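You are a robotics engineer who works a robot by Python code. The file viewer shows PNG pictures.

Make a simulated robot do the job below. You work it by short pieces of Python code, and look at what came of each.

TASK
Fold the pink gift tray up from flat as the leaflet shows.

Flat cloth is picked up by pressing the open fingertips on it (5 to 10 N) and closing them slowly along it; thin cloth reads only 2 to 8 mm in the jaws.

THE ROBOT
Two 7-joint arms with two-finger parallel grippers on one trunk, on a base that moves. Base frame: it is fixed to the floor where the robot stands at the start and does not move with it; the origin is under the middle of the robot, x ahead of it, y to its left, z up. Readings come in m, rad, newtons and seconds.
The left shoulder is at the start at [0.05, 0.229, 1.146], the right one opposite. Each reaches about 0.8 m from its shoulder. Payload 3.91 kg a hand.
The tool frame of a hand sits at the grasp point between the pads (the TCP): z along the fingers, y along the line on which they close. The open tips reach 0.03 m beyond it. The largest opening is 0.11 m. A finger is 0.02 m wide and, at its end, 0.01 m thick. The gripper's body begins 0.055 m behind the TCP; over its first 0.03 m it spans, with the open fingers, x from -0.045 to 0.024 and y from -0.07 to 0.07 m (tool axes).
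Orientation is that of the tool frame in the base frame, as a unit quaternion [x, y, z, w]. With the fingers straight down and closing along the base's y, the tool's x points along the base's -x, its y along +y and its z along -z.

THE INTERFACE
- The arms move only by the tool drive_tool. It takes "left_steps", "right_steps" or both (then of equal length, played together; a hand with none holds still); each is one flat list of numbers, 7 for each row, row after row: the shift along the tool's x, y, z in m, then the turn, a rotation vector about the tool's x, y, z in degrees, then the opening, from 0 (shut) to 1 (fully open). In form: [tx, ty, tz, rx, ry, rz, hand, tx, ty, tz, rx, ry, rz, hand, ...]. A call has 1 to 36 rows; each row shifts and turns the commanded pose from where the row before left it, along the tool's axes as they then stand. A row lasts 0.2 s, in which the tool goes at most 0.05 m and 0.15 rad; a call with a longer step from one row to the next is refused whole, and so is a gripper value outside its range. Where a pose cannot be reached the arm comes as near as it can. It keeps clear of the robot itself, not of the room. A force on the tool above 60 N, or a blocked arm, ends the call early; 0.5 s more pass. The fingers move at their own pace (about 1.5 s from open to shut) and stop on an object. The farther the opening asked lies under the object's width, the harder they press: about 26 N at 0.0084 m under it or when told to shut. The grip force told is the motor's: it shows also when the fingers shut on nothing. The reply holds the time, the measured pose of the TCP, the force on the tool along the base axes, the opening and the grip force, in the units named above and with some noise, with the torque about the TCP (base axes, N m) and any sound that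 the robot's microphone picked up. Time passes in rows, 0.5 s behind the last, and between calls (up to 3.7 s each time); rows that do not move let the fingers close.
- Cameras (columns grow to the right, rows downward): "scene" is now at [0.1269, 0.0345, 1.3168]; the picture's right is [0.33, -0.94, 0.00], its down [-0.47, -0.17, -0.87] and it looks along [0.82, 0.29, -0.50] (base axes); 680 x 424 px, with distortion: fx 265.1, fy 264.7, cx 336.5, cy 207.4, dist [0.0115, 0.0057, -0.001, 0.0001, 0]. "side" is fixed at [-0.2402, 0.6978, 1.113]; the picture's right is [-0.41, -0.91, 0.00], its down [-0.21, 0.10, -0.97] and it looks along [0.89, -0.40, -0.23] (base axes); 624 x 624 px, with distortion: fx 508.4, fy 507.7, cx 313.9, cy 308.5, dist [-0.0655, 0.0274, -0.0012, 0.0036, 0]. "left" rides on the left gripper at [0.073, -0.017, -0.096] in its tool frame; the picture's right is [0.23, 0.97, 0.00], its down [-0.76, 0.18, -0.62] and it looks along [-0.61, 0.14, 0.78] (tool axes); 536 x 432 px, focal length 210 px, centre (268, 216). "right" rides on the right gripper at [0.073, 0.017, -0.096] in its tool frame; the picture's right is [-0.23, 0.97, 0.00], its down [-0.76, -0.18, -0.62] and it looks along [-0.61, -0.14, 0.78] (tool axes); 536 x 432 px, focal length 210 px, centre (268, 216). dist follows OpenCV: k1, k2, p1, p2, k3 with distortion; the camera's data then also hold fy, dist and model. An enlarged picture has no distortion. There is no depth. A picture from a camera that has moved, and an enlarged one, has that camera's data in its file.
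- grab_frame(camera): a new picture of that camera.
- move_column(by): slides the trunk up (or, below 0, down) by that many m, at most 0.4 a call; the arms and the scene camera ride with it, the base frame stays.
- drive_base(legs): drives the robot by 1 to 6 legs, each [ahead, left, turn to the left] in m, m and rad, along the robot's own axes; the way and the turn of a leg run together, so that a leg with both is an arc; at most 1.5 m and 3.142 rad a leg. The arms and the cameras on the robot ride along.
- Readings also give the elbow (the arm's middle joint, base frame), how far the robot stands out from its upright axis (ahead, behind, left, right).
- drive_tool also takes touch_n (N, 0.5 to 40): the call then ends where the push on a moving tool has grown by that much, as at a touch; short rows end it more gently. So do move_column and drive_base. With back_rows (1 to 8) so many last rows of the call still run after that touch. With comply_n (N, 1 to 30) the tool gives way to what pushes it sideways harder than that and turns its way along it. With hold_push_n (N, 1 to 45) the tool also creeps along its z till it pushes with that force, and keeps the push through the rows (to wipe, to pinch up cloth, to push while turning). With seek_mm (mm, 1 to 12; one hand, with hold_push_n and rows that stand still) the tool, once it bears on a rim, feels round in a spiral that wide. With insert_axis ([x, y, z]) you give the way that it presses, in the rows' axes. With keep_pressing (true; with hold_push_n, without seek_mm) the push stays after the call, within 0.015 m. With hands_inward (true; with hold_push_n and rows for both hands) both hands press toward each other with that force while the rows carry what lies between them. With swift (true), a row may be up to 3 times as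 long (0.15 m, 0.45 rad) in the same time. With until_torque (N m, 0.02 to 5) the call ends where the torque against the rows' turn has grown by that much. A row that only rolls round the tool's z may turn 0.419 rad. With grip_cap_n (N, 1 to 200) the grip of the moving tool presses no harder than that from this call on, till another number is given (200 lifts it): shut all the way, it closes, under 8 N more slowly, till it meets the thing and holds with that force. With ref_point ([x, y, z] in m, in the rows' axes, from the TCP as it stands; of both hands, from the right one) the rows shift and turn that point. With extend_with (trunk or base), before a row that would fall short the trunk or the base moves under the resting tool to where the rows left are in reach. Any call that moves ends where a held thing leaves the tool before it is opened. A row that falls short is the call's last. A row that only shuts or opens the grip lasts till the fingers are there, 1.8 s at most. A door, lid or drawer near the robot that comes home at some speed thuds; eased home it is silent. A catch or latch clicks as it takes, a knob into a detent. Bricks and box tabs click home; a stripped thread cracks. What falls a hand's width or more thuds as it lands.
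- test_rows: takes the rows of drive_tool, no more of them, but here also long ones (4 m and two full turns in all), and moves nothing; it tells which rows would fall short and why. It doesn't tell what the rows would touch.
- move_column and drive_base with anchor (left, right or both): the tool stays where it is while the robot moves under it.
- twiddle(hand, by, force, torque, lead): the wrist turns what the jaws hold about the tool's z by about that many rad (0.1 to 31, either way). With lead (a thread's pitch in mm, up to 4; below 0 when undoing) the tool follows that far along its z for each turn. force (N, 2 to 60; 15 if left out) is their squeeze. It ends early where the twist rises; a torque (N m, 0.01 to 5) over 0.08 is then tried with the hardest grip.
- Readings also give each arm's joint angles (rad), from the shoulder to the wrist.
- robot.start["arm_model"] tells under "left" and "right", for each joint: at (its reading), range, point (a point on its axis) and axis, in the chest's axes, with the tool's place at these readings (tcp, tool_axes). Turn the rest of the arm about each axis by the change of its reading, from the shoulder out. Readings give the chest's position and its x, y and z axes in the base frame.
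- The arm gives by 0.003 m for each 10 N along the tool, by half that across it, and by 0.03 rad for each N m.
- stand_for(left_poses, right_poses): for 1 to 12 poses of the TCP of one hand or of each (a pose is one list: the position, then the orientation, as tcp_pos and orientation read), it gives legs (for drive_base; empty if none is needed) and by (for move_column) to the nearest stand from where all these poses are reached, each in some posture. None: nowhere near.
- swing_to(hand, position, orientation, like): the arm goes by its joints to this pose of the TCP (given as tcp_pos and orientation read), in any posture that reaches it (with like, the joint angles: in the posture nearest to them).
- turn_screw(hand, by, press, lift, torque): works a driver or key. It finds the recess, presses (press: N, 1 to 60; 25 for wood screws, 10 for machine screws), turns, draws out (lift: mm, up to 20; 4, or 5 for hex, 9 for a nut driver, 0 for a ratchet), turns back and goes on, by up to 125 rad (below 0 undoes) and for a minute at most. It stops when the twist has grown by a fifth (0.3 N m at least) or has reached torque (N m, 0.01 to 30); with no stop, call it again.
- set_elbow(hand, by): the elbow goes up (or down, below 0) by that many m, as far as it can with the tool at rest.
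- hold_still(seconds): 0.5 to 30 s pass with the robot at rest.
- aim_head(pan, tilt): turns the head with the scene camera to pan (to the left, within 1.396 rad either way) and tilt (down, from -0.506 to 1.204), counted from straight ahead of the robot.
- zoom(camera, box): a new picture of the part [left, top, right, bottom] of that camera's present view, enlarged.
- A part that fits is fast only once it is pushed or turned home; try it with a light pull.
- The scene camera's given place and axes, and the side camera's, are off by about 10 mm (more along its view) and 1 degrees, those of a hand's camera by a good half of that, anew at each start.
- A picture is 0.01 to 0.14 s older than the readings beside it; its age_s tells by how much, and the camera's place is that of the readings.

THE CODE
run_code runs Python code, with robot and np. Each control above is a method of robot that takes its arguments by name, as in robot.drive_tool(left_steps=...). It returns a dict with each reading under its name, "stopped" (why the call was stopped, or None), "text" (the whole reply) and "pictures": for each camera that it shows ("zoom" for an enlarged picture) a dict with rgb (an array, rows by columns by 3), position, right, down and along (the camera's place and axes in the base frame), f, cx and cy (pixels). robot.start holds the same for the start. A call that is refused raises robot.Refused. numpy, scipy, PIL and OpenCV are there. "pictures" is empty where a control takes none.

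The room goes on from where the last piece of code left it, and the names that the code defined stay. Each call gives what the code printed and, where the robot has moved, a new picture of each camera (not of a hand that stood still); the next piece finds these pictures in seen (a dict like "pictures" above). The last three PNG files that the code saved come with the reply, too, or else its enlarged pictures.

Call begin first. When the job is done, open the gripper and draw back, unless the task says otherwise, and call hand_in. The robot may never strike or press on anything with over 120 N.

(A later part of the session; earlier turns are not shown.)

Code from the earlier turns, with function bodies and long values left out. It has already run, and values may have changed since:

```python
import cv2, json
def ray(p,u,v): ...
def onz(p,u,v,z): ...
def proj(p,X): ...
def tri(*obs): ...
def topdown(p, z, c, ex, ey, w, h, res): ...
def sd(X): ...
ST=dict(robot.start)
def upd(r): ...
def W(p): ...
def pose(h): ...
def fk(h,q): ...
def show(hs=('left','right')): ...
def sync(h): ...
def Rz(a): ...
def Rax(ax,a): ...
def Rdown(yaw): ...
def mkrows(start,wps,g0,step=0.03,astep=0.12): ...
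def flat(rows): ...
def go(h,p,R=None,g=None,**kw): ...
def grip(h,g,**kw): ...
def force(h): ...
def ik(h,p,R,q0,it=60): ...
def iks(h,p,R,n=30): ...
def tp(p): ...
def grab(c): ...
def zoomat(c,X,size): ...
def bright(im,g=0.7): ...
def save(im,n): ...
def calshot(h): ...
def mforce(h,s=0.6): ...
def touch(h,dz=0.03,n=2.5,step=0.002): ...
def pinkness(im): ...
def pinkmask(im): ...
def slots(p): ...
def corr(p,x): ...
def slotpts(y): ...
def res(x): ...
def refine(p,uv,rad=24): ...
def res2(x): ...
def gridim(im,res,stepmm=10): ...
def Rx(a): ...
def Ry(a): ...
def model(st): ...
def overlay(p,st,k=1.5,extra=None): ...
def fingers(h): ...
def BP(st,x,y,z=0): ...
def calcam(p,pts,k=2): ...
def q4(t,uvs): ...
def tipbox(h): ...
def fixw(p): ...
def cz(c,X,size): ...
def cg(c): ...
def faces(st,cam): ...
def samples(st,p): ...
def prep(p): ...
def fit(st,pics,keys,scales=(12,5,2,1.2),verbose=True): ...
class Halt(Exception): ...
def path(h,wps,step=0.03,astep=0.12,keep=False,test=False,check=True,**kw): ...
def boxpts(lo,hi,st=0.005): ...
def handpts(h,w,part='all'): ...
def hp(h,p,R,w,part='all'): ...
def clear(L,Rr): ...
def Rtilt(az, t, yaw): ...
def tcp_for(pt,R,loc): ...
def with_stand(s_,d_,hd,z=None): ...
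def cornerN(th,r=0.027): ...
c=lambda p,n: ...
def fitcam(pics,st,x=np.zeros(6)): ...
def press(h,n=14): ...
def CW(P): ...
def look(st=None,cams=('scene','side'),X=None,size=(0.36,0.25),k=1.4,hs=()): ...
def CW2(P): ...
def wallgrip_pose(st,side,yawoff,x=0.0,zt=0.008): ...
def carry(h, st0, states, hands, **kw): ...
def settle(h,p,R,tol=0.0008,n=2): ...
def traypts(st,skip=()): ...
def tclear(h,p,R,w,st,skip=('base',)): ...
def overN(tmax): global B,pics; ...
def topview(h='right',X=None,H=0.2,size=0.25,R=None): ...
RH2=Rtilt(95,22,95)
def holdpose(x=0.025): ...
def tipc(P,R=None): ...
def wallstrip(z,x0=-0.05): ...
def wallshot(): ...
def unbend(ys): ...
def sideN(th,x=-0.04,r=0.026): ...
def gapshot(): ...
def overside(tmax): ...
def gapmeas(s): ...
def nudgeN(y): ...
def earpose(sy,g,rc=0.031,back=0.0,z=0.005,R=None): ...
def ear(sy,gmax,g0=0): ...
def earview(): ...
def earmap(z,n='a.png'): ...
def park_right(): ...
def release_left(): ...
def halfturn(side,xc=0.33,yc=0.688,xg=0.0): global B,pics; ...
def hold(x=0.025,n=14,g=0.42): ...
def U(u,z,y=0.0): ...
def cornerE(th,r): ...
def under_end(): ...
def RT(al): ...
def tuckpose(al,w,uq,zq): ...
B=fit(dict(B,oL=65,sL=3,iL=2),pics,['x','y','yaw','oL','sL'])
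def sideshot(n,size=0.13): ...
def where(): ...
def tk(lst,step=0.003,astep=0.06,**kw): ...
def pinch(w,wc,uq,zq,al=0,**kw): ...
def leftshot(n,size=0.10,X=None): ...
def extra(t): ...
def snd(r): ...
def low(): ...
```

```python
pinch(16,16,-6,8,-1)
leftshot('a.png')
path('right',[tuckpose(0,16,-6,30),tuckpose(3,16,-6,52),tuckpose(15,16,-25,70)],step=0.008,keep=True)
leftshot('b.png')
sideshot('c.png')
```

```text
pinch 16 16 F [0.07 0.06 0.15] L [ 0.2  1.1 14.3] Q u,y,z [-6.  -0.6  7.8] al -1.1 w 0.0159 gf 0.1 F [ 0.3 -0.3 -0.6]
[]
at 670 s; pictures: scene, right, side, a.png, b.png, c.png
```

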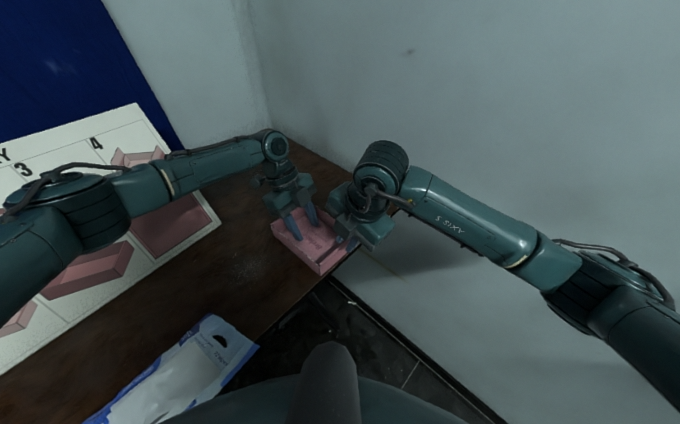

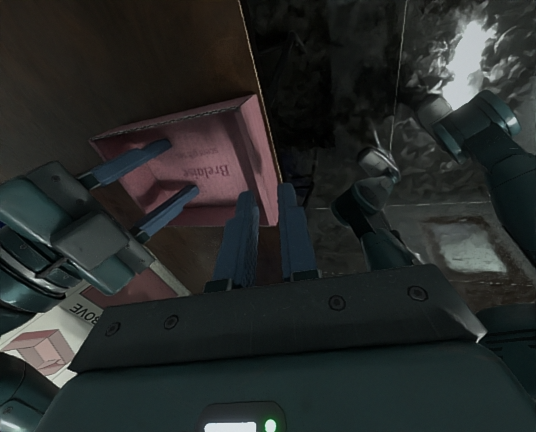

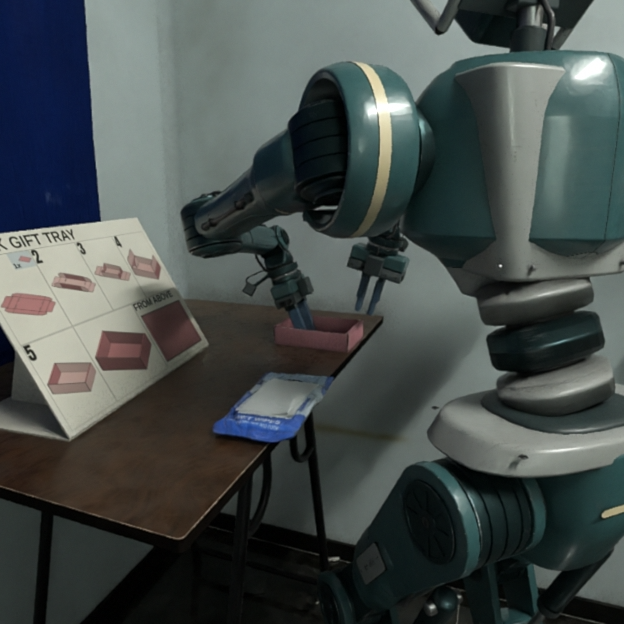

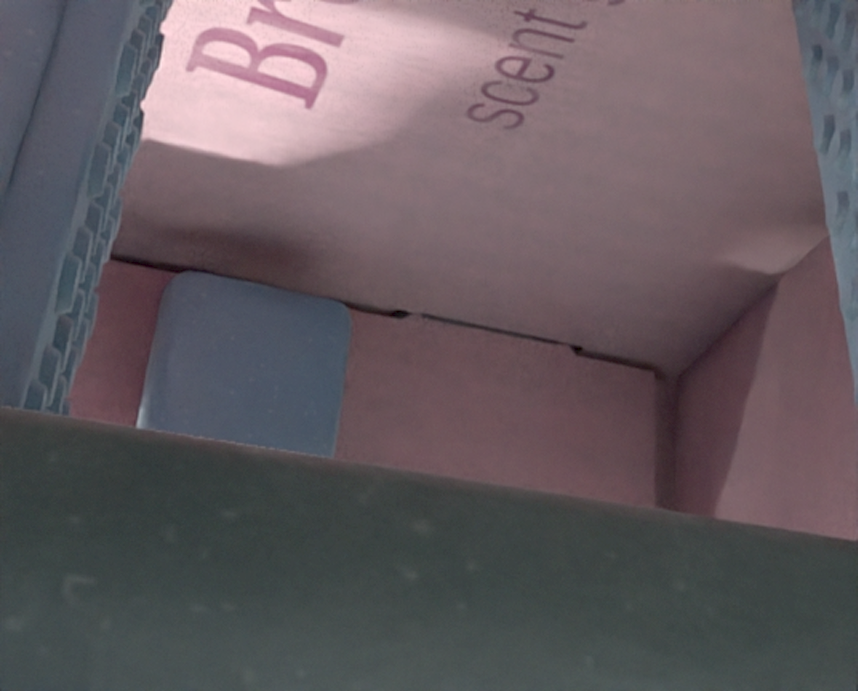

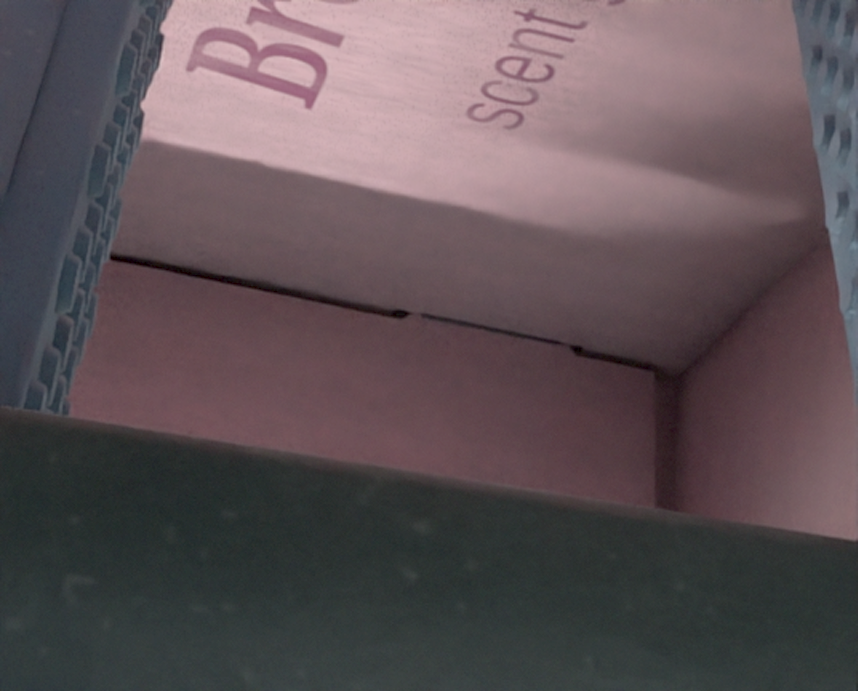

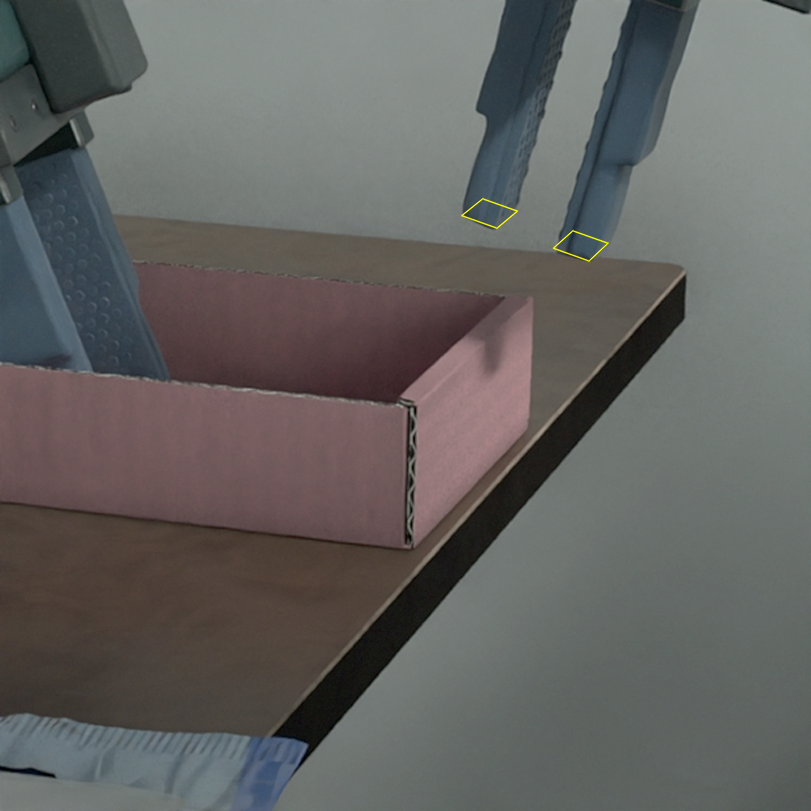

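```python
import inspect
z=cz('left',U(6,1,-0.026),0.05);print(z['f'],z['position'])
save(bright(cv2.resize(z['rgb'],None,fx=1.8,fy=1.8,interpolation=cv2.INTER_CUBIC),0.55),'a.png')
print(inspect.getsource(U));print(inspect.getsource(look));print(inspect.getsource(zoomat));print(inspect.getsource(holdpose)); print(B)
print(RH2, pose('left'), pose('right'))
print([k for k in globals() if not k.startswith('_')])
```

```text
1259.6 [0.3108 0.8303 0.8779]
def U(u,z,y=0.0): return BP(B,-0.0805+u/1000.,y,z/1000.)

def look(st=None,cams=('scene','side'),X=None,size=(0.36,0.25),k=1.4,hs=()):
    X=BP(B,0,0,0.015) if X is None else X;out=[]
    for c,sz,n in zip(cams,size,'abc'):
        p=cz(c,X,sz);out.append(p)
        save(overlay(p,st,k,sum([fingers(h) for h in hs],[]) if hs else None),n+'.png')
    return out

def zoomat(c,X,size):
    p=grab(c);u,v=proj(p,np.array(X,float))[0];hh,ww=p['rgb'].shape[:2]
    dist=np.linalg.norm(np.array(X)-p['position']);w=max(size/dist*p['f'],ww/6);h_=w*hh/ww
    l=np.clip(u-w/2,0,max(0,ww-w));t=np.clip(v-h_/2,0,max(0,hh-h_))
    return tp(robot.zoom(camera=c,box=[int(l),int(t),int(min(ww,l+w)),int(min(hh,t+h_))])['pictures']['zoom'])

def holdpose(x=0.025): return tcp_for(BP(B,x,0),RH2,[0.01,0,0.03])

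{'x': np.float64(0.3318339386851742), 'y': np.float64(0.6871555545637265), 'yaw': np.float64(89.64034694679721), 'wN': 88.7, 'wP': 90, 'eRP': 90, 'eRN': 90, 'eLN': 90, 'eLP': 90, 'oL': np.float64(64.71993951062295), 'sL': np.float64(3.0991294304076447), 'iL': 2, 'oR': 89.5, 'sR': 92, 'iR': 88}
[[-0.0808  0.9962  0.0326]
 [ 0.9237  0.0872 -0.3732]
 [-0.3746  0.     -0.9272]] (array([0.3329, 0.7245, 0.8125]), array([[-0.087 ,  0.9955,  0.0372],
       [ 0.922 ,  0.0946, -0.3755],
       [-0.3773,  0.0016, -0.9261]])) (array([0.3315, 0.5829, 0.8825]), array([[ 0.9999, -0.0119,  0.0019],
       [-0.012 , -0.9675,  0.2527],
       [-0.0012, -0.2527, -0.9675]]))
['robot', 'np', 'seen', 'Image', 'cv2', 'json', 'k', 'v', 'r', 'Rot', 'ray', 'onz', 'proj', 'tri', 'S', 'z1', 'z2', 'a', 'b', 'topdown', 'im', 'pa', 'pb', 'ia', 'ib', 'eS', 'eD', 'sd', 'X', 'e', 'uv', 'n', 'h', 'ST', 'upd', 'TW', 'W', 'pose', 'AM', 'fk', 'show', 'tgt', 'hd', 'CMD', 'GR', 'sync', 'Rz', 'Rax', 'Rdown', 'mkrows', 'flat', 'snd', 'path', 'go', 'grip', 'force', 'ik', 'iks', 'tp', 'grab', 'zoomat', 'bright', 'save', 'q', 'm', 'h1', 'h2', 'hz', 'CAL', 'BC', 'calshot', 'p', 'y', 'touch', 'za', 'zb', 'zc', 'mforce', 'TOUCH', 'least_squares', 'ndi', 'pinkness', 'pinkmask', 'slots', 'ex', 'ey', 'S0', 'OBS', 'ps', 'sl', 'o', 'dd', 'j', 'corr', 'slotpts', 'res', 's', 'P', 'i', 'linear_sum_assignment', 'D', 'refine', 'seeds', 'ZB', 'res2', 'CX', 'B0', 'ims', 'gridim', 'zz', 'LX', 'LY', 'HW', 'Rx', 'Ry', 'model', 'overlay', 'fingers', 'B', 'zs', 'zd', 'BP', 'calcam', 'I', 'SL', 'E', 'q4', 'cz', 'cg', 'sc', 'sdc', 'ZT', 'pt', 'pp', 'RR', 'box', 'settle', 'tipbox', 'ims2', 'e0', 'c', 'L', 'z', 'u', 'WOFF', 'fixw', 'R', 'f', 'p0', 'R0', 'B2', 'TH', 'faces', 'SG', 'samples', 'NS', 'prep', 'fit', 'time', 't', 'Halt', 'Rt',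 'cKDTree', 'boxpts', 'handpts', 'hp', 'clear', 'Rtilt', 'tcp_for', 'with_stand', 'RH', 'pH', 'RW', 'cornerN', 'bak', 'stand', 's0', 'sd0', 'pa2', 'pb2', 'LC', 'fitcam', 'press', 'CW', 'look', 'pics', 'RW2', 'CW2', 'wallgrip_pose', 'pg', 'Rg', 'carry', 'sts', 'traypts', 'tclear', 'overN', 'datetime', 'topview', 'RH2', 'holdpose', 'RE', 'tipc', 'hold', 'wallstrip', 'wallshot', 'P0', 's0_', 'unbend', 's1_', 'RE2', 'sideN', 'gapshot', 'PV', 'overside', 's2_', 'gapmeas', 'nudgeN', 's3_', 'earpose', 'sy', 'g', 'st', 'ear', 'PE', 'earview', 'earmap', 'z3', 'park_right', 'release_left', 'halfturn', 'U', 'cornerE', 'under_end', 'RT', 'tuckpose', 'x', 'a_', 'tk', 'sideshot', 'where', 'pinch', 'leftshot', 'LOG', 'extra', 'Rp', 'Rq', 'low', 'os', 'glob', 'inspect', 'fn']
at 670 s; pictures: a.png
```

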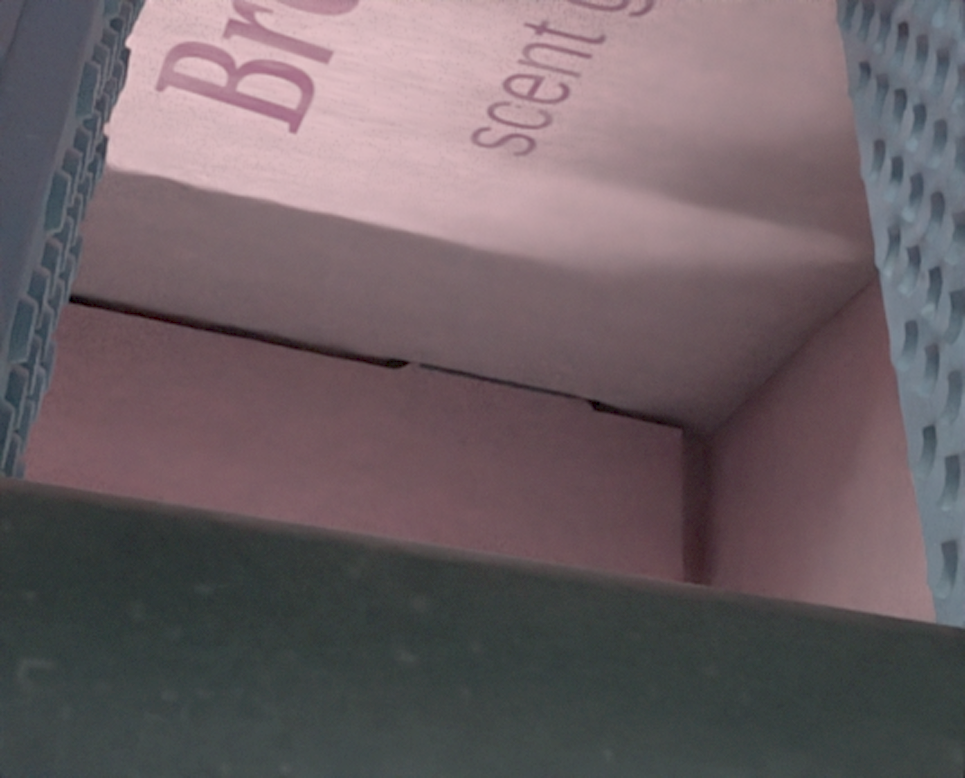

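```python
SH=[]
def tabshot(tag):
    z=cz('left',U(6,1,-0.026),0.05);im=z['rgb']
    # straighten along the flap's lower edge
    p0=np.array([330,350])/1.8;p1=np.array([720,434])/1.8;e=(p1-p0)/np.linalg.norm(p1-p0);n=np.array([-e[1],e[0]])
    xs=np.arange(0,np.linalg.norm(p1-p0),0.25);ys=np.arange(-12,14,0.125)
    Xg=p0[0]+xs[None,:]*e[0]+ys[:,None]*n[0];Yg=p0[1]+xs[None,:]*e[1]+ys[:,None]*n[1]
    o=cv2.remap(np.ascontiguousarray(im),Xg.astype(np.float32),Yg.astype(np.float32),cv2.INTER_CUBIC)
    o=np.clip(o.astype(float)*(130/np.median(o[...,0])),0,255).astype(np.uint8).copy()
    cv2.putText(o,tag,(5,20),cv2.FONT_HERSHEY_SIMPLEX,0.6,(255,255,0),1);SH.append(o);return o
tabshot('free')
path('right',[tuckpose(3,16,-6,52),tuckpose(0,16,-6,45)],step=0.008,keep=True);where()
tk([(0,16,-6,30),(-1,16,-6,17)],step=0.004)
pinch(8.5,8.5,-2.5,17,-2);tabshot('8.5 z17')
pinch(8.0,6.3,-2.3,17,-2);tabshot('6.3 z17')
pinch(8.0,6.3,-2.3,12,-2);tabshot('6.3 z12')
pinch(8.0,6.3,-2.3,8,-2);tabshot('6.3 z8')
save(np.vstack(SH),'a.png');leftshot('b.png')
```

```text
Q u,y,z [-5.5 -0.6 45.6] al -0.2 w 0.0159 gf 0.1 F [-0.9  0.1  0.5]
(-1, 16, -6, 17) F [0.1  0.25 0.12] L [-0.4  1.4 13.8] Q u,y,z [-4.3  0.1 15.5] al -0.7 w 0.0159 gf 0.0 F [-0.8  0.  -0.1]
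pinch 8.5 8.5 F [-0.32 -1.85  0.63] L [-0.8  0.1 13.3] Q u,y,z [-1.8 -0.6 16.3] al -2.1 w 0.0079 gf 0.1 F [-1.5 -1.6  0.1]
[]
pinch 8.0 6.3 F [-0.66 -1.69  0.15] L [-1.   1.7 14.2] Q u,y,z [-1.8 -0.7 16.1] al -2.0 w 0.0079 gf 1.3 F [-0.7 -2.5  0. ]
[]
pinch 8.0 6.3 F [ 0.47 -1.85  1.66] L [-0.4  1.8 14. ] Q u,y,z [-0.7 -0.8 12.6] al -1.9 w 0.0064 gf 16.0 F [ 0.8 -3.4  1. ]
[]
STOP stopped in row 1 (right hand): the held thing left the tool; the commanded pose is now the measured one
pinch 8.0 6.3 F [-0.29 -0.99 -0.53] L [-1.1  0.5 15.2] Q u,y,z [-1.6 -1.2 11.9] al -1.6 w 0.0071 gf 0.1 F [-0.  -0.6 -0.1]
['stopped in row 1 (right hand): the held thing left the tool; the commanded pose is now the measured one']
at 681 s; pictures: scene, right, side, a.png, b.png
```

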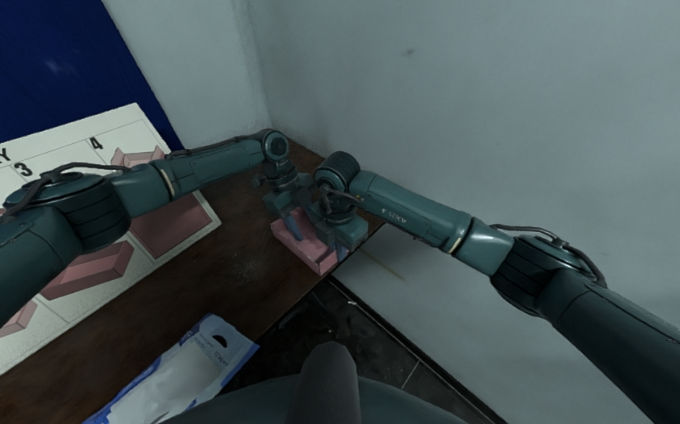

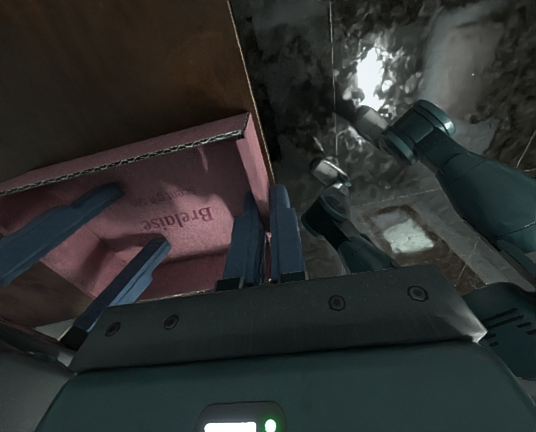

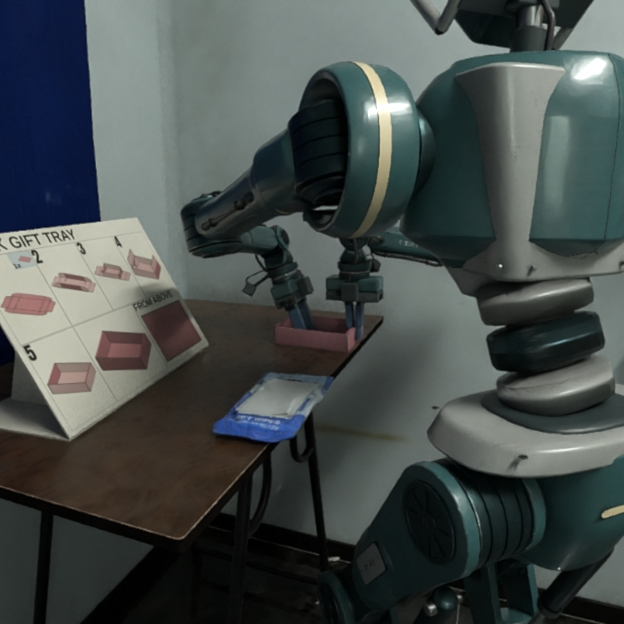

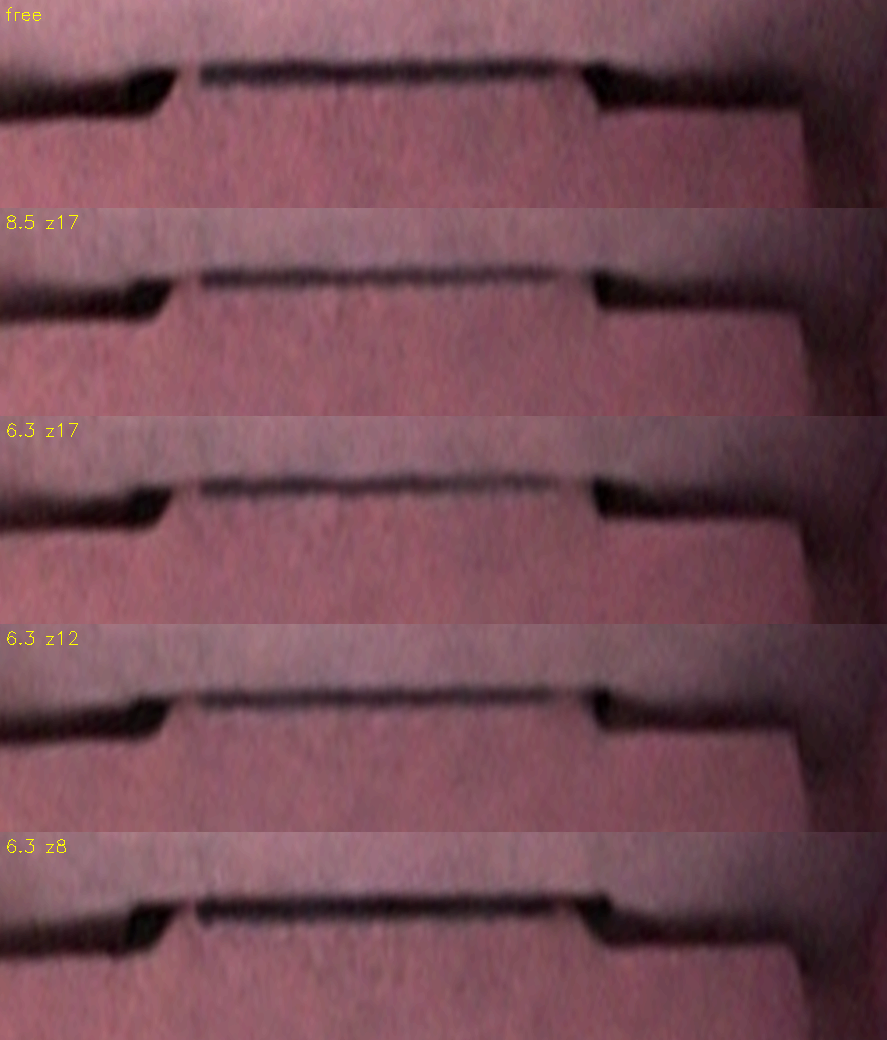

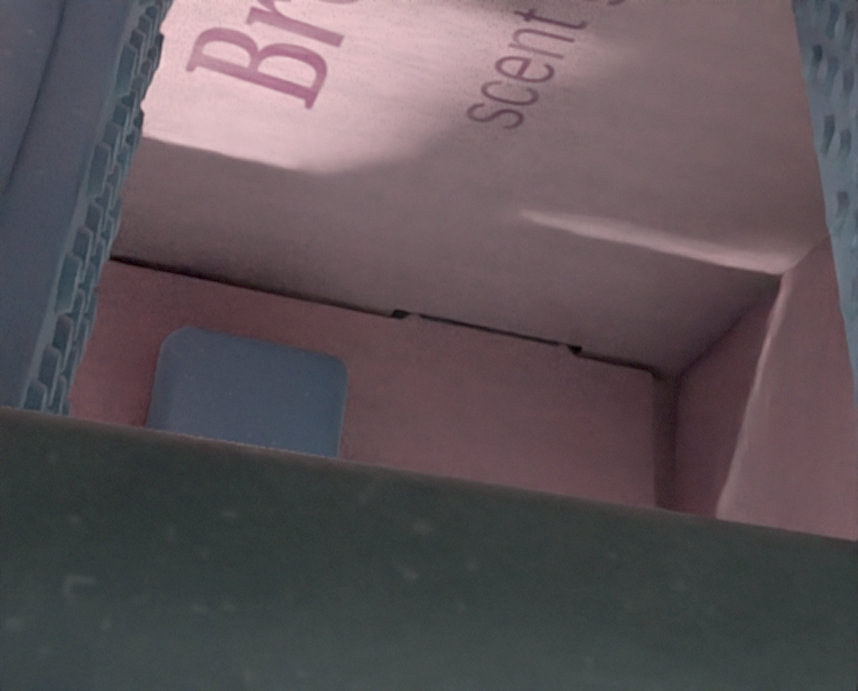

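```python
SH=SH[:1]
pinch(12,12,-4.0,12,-2)
pinch(12,12,-4.0,20,-2)
pinch(7.5,0,-1.6,20,-2,grip_cap_n=7);upd(robot.hold_still(seconds=1.0));where();tabshot('cap7 z20')
for z in (16,12,8):
    pinch(7.5,0,-1.6,z,-2);tabshot('cap7 z%d'%z)
save(np.vstack(SH),'a.png');leftshot('b.png')
```

```text
pinch 12 12 F [0.07 0.1  0.12] L [ 0.4  1.1 13.2] Q u,y,z [-3.3  0.2 11.9] al -2.0 w 0.0112 gf 0.1 F [ 0.   0.  -0.9]
[]
pinch 12 12 F [-0.28 -0.3   0.08] L [-0.1  0.6 13.9] Q u,y,z [-3.4  0.6 19.7] al -2.0 w 0.0112 gf 0.1 F [ 0.2 -0.1  0.7]
[]
pinch 7.5 0 F [-1.37 -1.88 -0.17] L [-0.4 -0.1 13.4] Q u,y,z [-1.9 -0.1 20.2] al -2.1 w 0.0063 gf 7.8 F [-0.8 -2.2  0. ]
[]
Q u,y,z [-2.  -0.2 20.2] al -2.1 w 0.0063 gf 8.8 F [-0.4 -0.5  1.1]
pinch 7.5 0 F [-1.42 -3.83  6.91] L [ 0.8  1.  13.9] Q u,y,z [-1.9 -0.2 20.2] al -2.1 w 0.0063 gf 8.3 F [-0.7 -3.9  7.4]
[]
  >> ['heard: click, click']
pinch 7.5 0 F [-0.49 -4.47 10.06] L [-0.9  1.9 14.4] Q u,y,z [-0.7 -0.6 16.6] al -1.7 w 0.0066 gf 6.8 F [-1.  -4.7 10.5]
['heard: click, click']
pinch 7.5 0 F [-0.75 -4.82 11.01] L [-1.9  2.9 14.7] Q u,y,z [-0.4 -1.4 14.1] al -1.8 w 0.0063 gf 7.2 F [-0.6 -4.8 10.8]
[]
at 693 s; pictures: scene, right, side, a.png, b.png
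```

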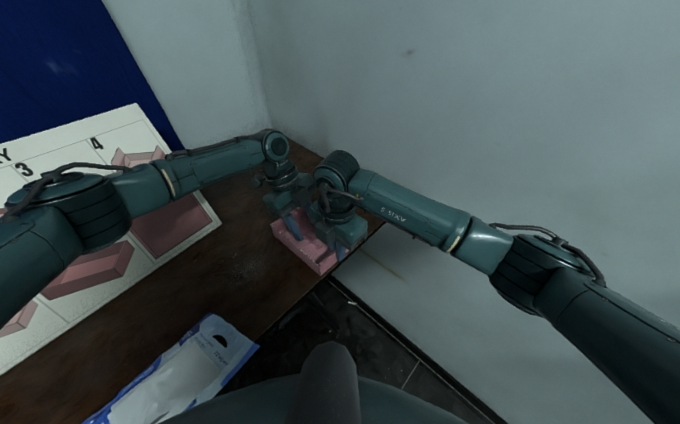

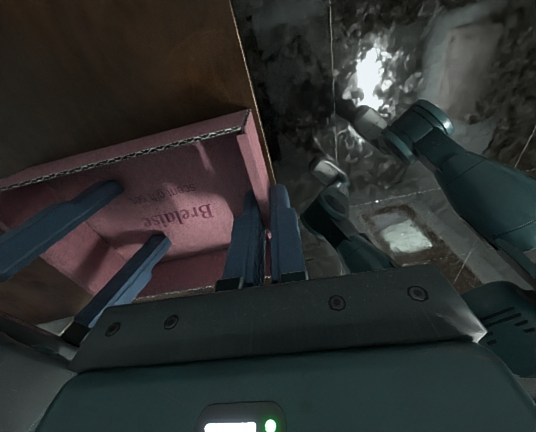

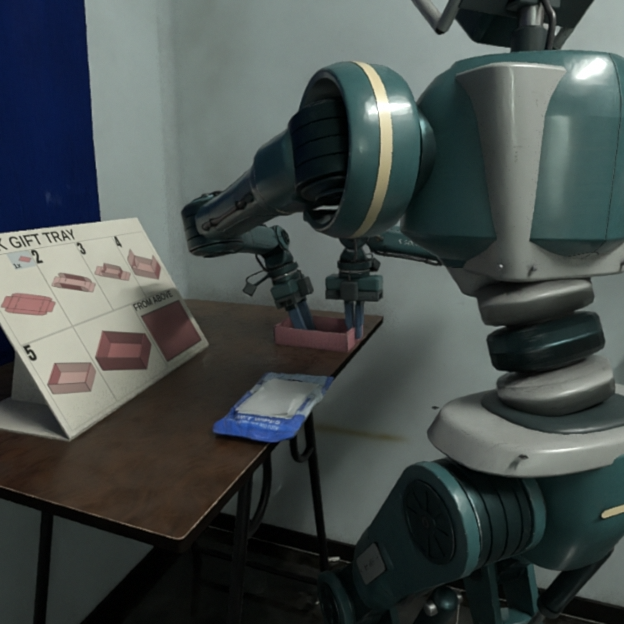

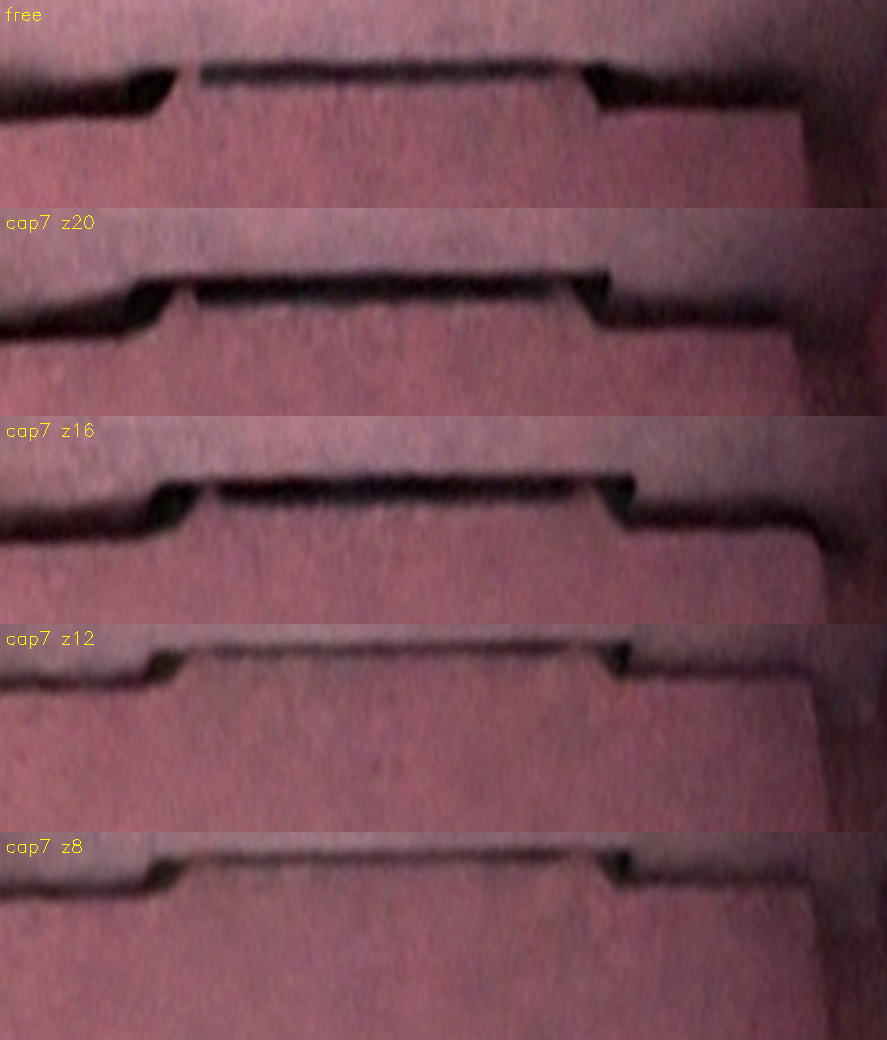

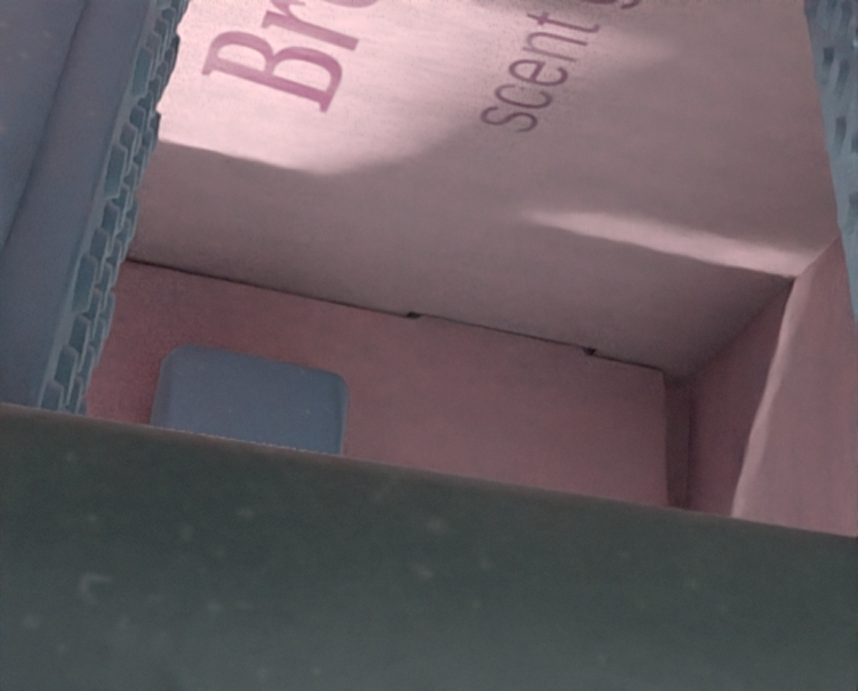

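```python
print([k for k in ST if 'hear' in k or 'sound' in k])
SH=SH[:1]+SH[-1:]
pinch(7.5,0,-1.6,12,-2);tabshot('unload')
pinch(7.5,11,-1.6,12,-2);tabshot('open')
pinch(16,16,-6,13,-1)
path('right',[tuckpose(0,16,-6,30),tuckpose(3,16,-6,52),tuckpose(15,16,-25,70)],step=0.008,keep=True)
tabshot('free2')
save(np.vstack(SH),'a.png');leftshot('b.png');sideshot('c.png')
```

```text
['heard']
pinch 7.5 0 F [0.47 0.05 2.74] L [-1.1  0.9 13.5] Q u,y,z [-0.4 -1.5 14. ] al -1.7 w 0.0062 gf 6.9 F [ 0.4 -0.2  2.3]
[]
pinch 7.5 11 F [0.39 0.17 0.16] L [ 0.   0.7 13.7] Q u,y,z [-4.7  1.3 12.7] al -2.3 w 0.0113 gf 0.1 F [-0.6 -0.7  0.1]
[]
pinch 16 16 F [-0.23 -0.46 -0.43] L [ 0.   0.1 15. ] Q u,y,z [-5.7 -0.7 12.4] al -1.2 w 0.0164 gf 0.1 F [-0.3  0.7  1. ]
[]
at 700 s; pictures: scene, right, side, a.png, b.png, c.png
```

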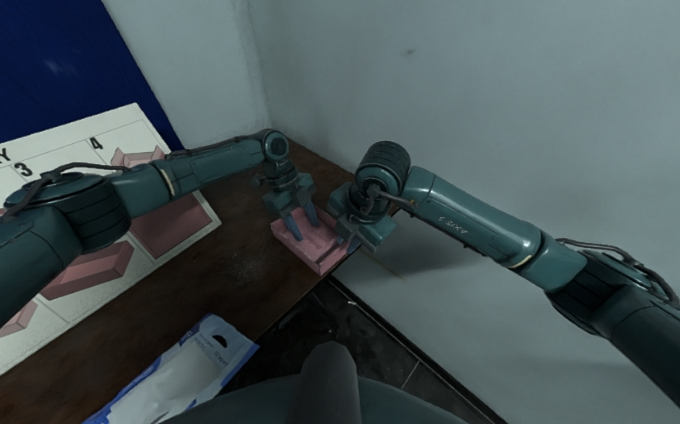

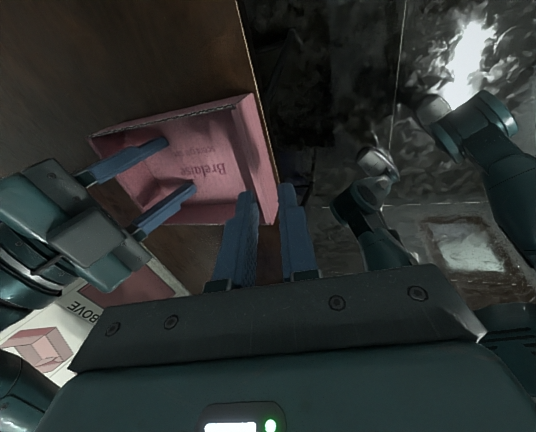

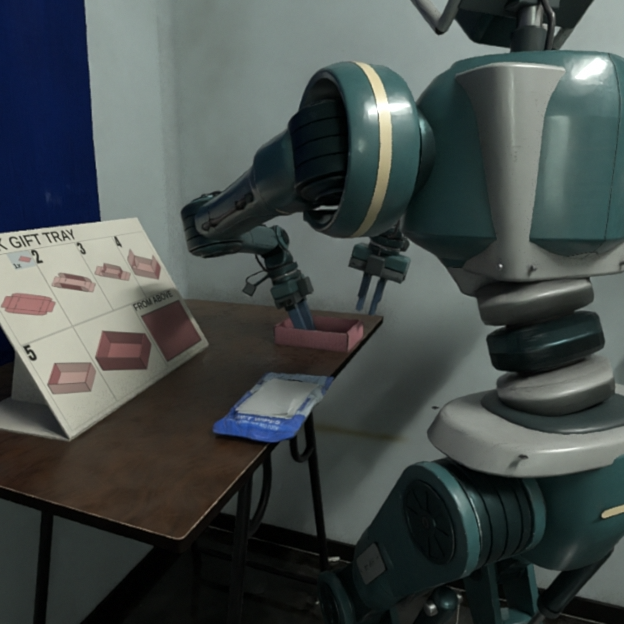

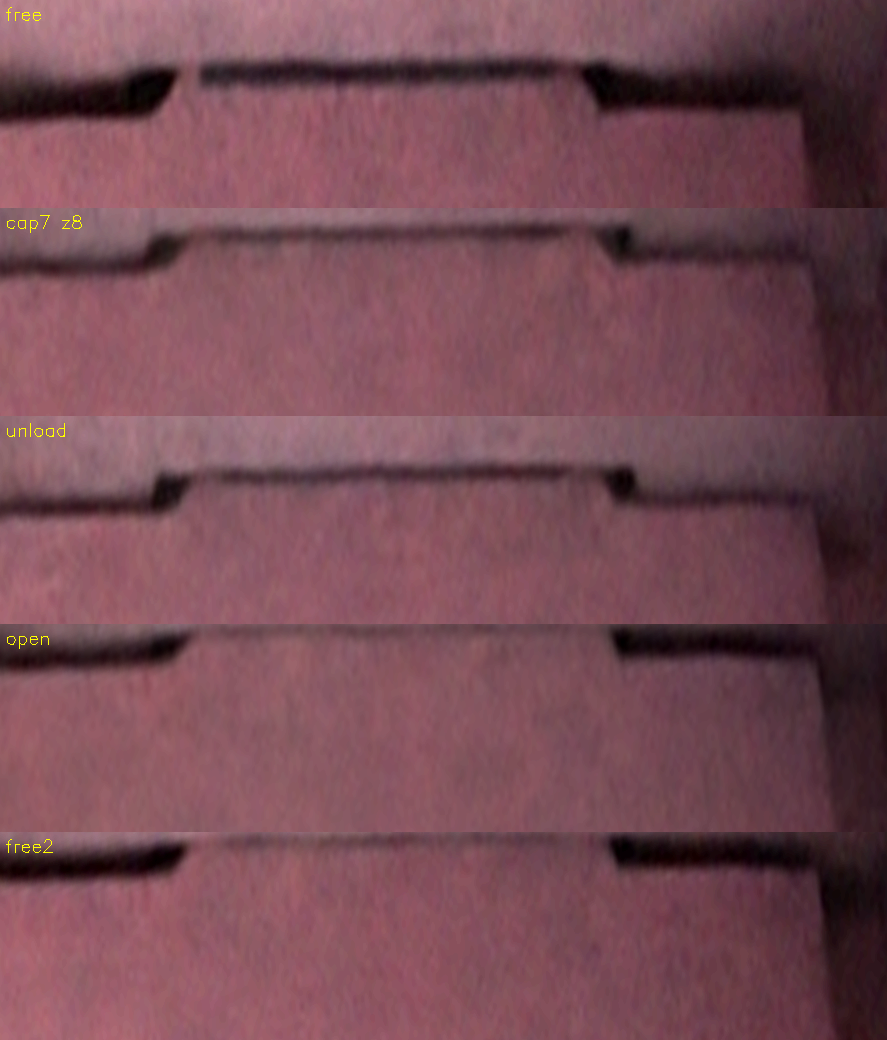

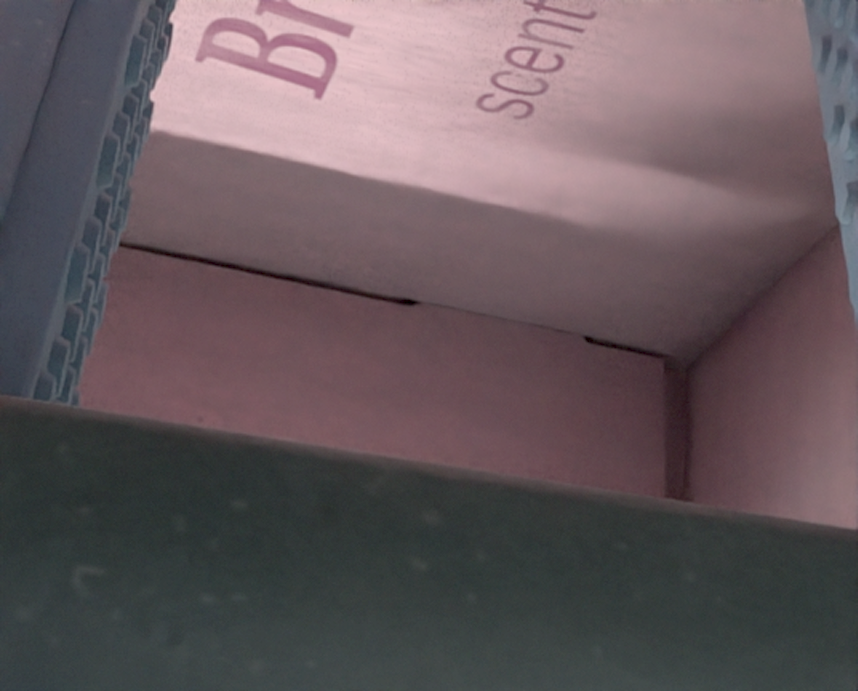

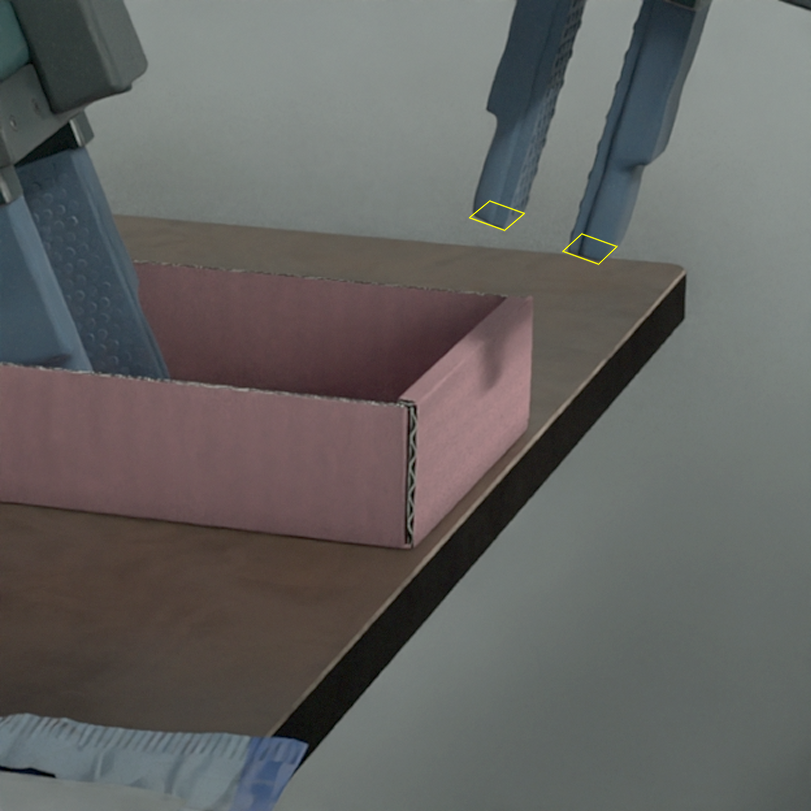

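```python
SH=[]
def tabshot(tag):
    z=cz('left',U(6,1,-0.026),0.05);im=z['rgb']
    p0=np.array([345,342])/1.8;p1=np.array([735,426])/1.8;e=(p1-p0)/np.linalg.norm(p1-p0);n=np.array([-e[1],e[0]])
    xs=np.arange(0,np.linalg.norm(p1-p0),0.25);ys=np.arange(-12,10,0.125)
    Xg=p0[0]+xs[None,:]*e[0]+ys[:,None]*n[0];Yg=p0[1]+xs[None,:]*e[1]+ys[:,None]*n[1]
    o=cv2.remap(np.ascontiguousarray(im),Xg.astype(np.float32),Yg.astype(np.float32),cv2.INTER_CUBIC)
    o=np.clip(o.astype(float)*(130/np.median(o[...,0])),0,255).astype(np.uint8).copy()
    cv2.putText(o,tag,(5,20),cv2.FONT_HERSHEY_SIMPLEX,0.6,(255,255,0),1);SH.append(o);return o
tabshot('free2')
path('right',[tuckpose(3,16,-6,52),tuckpose(0,16,-6,45)],step=0.008,keep=True);where()
tk([(0,16,-6,30),(-1,16,-6,22)],step=0.004)
pinch(12,12,-4.0,22,-1.5)
pinch(7.5,0,-1.0,22,-1.5,grip_cap_n=7);upd(robot.hold_still(seconds=1.0));snd(ST);where();tabshot('cap7 z22')
for z in (14,10):
    pinch(7.5,0,-1.0,z,-1.5);tabshot('cap7 z%d'%z)
upd(robot.hold_still(seconds=3.0));snd(ST)
pinch(7.5,11,-1.0,10,-1.5);tabshot('open')
save(np.vstack(SH),'a.png');leftshot('b.png')
```

```text
Q u,y,z [-7.2  0.4 45.9] al -0.0 w 0.0164 gf 0.1 F [ 0.1 -0.6  1.1]
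(-1, 16, -6, 22) F [-0.06 -0.05  0.1 ] L [-1.2 -0.1 13.6] Q u,y,z [-5.1 -0.1 22.1] al -0.9 w 0.0164 gf 0.0 F [-1.1  0.2  0.4]
pinch 12 12 F [-0.22  0.14 -0.06] L [ 0.2  0.2 14.2] Q u,y,z [-2.5  0.3 21.9] al -1.3 w 0.0133 gf 0.1 F [-0.6  0.   0.1]
[]
pinch 7.5 0 F [-0.75 -1.08  1.  ] L [-1.   0.7 14. ] Q u,y,z [-0.   0.8 22.9] al -1.6 w 0.0063 gf 4.8 F [-1.8 -1.6  0.5]
[]
Q u,y,z [-0.   0.8 22.9] al -1.6 w 0.0063 gf 4.1 F [-1.6 -2.   0.9]
pinch 7.5 0 F [-0.37 -1.06  6.86] L [-0.1  1.1 12.5] Q u,y,z [-0.7 -0.2 17.7] al -1.4 w 0.0064 gf 4.3 F [-0.6 -1.1  6.8]
[]
  >> ['heard: click, click']
pinch 7.5 0 F [-0.12 -1.29  6.88] L [ 0.6  0.6 12.7] Q u,y,z [-0.5  0.5 13.5] al -1.4 w 0.0066 gf 4.7 F [-0.1 -1.9  7.7]
['heard: click, click']
pinch 7.5 11 F [-0.29 -0.04  0.02] L [-0.8  0.2 14.5] Q u,y,z [-3.2  1.1 13.2] al -1.4 w 0.0113 gf 0.0 F [0.  0.4 0.8]
[]
at 719 s; pictures: scene, right, side, a.png, b.png
```

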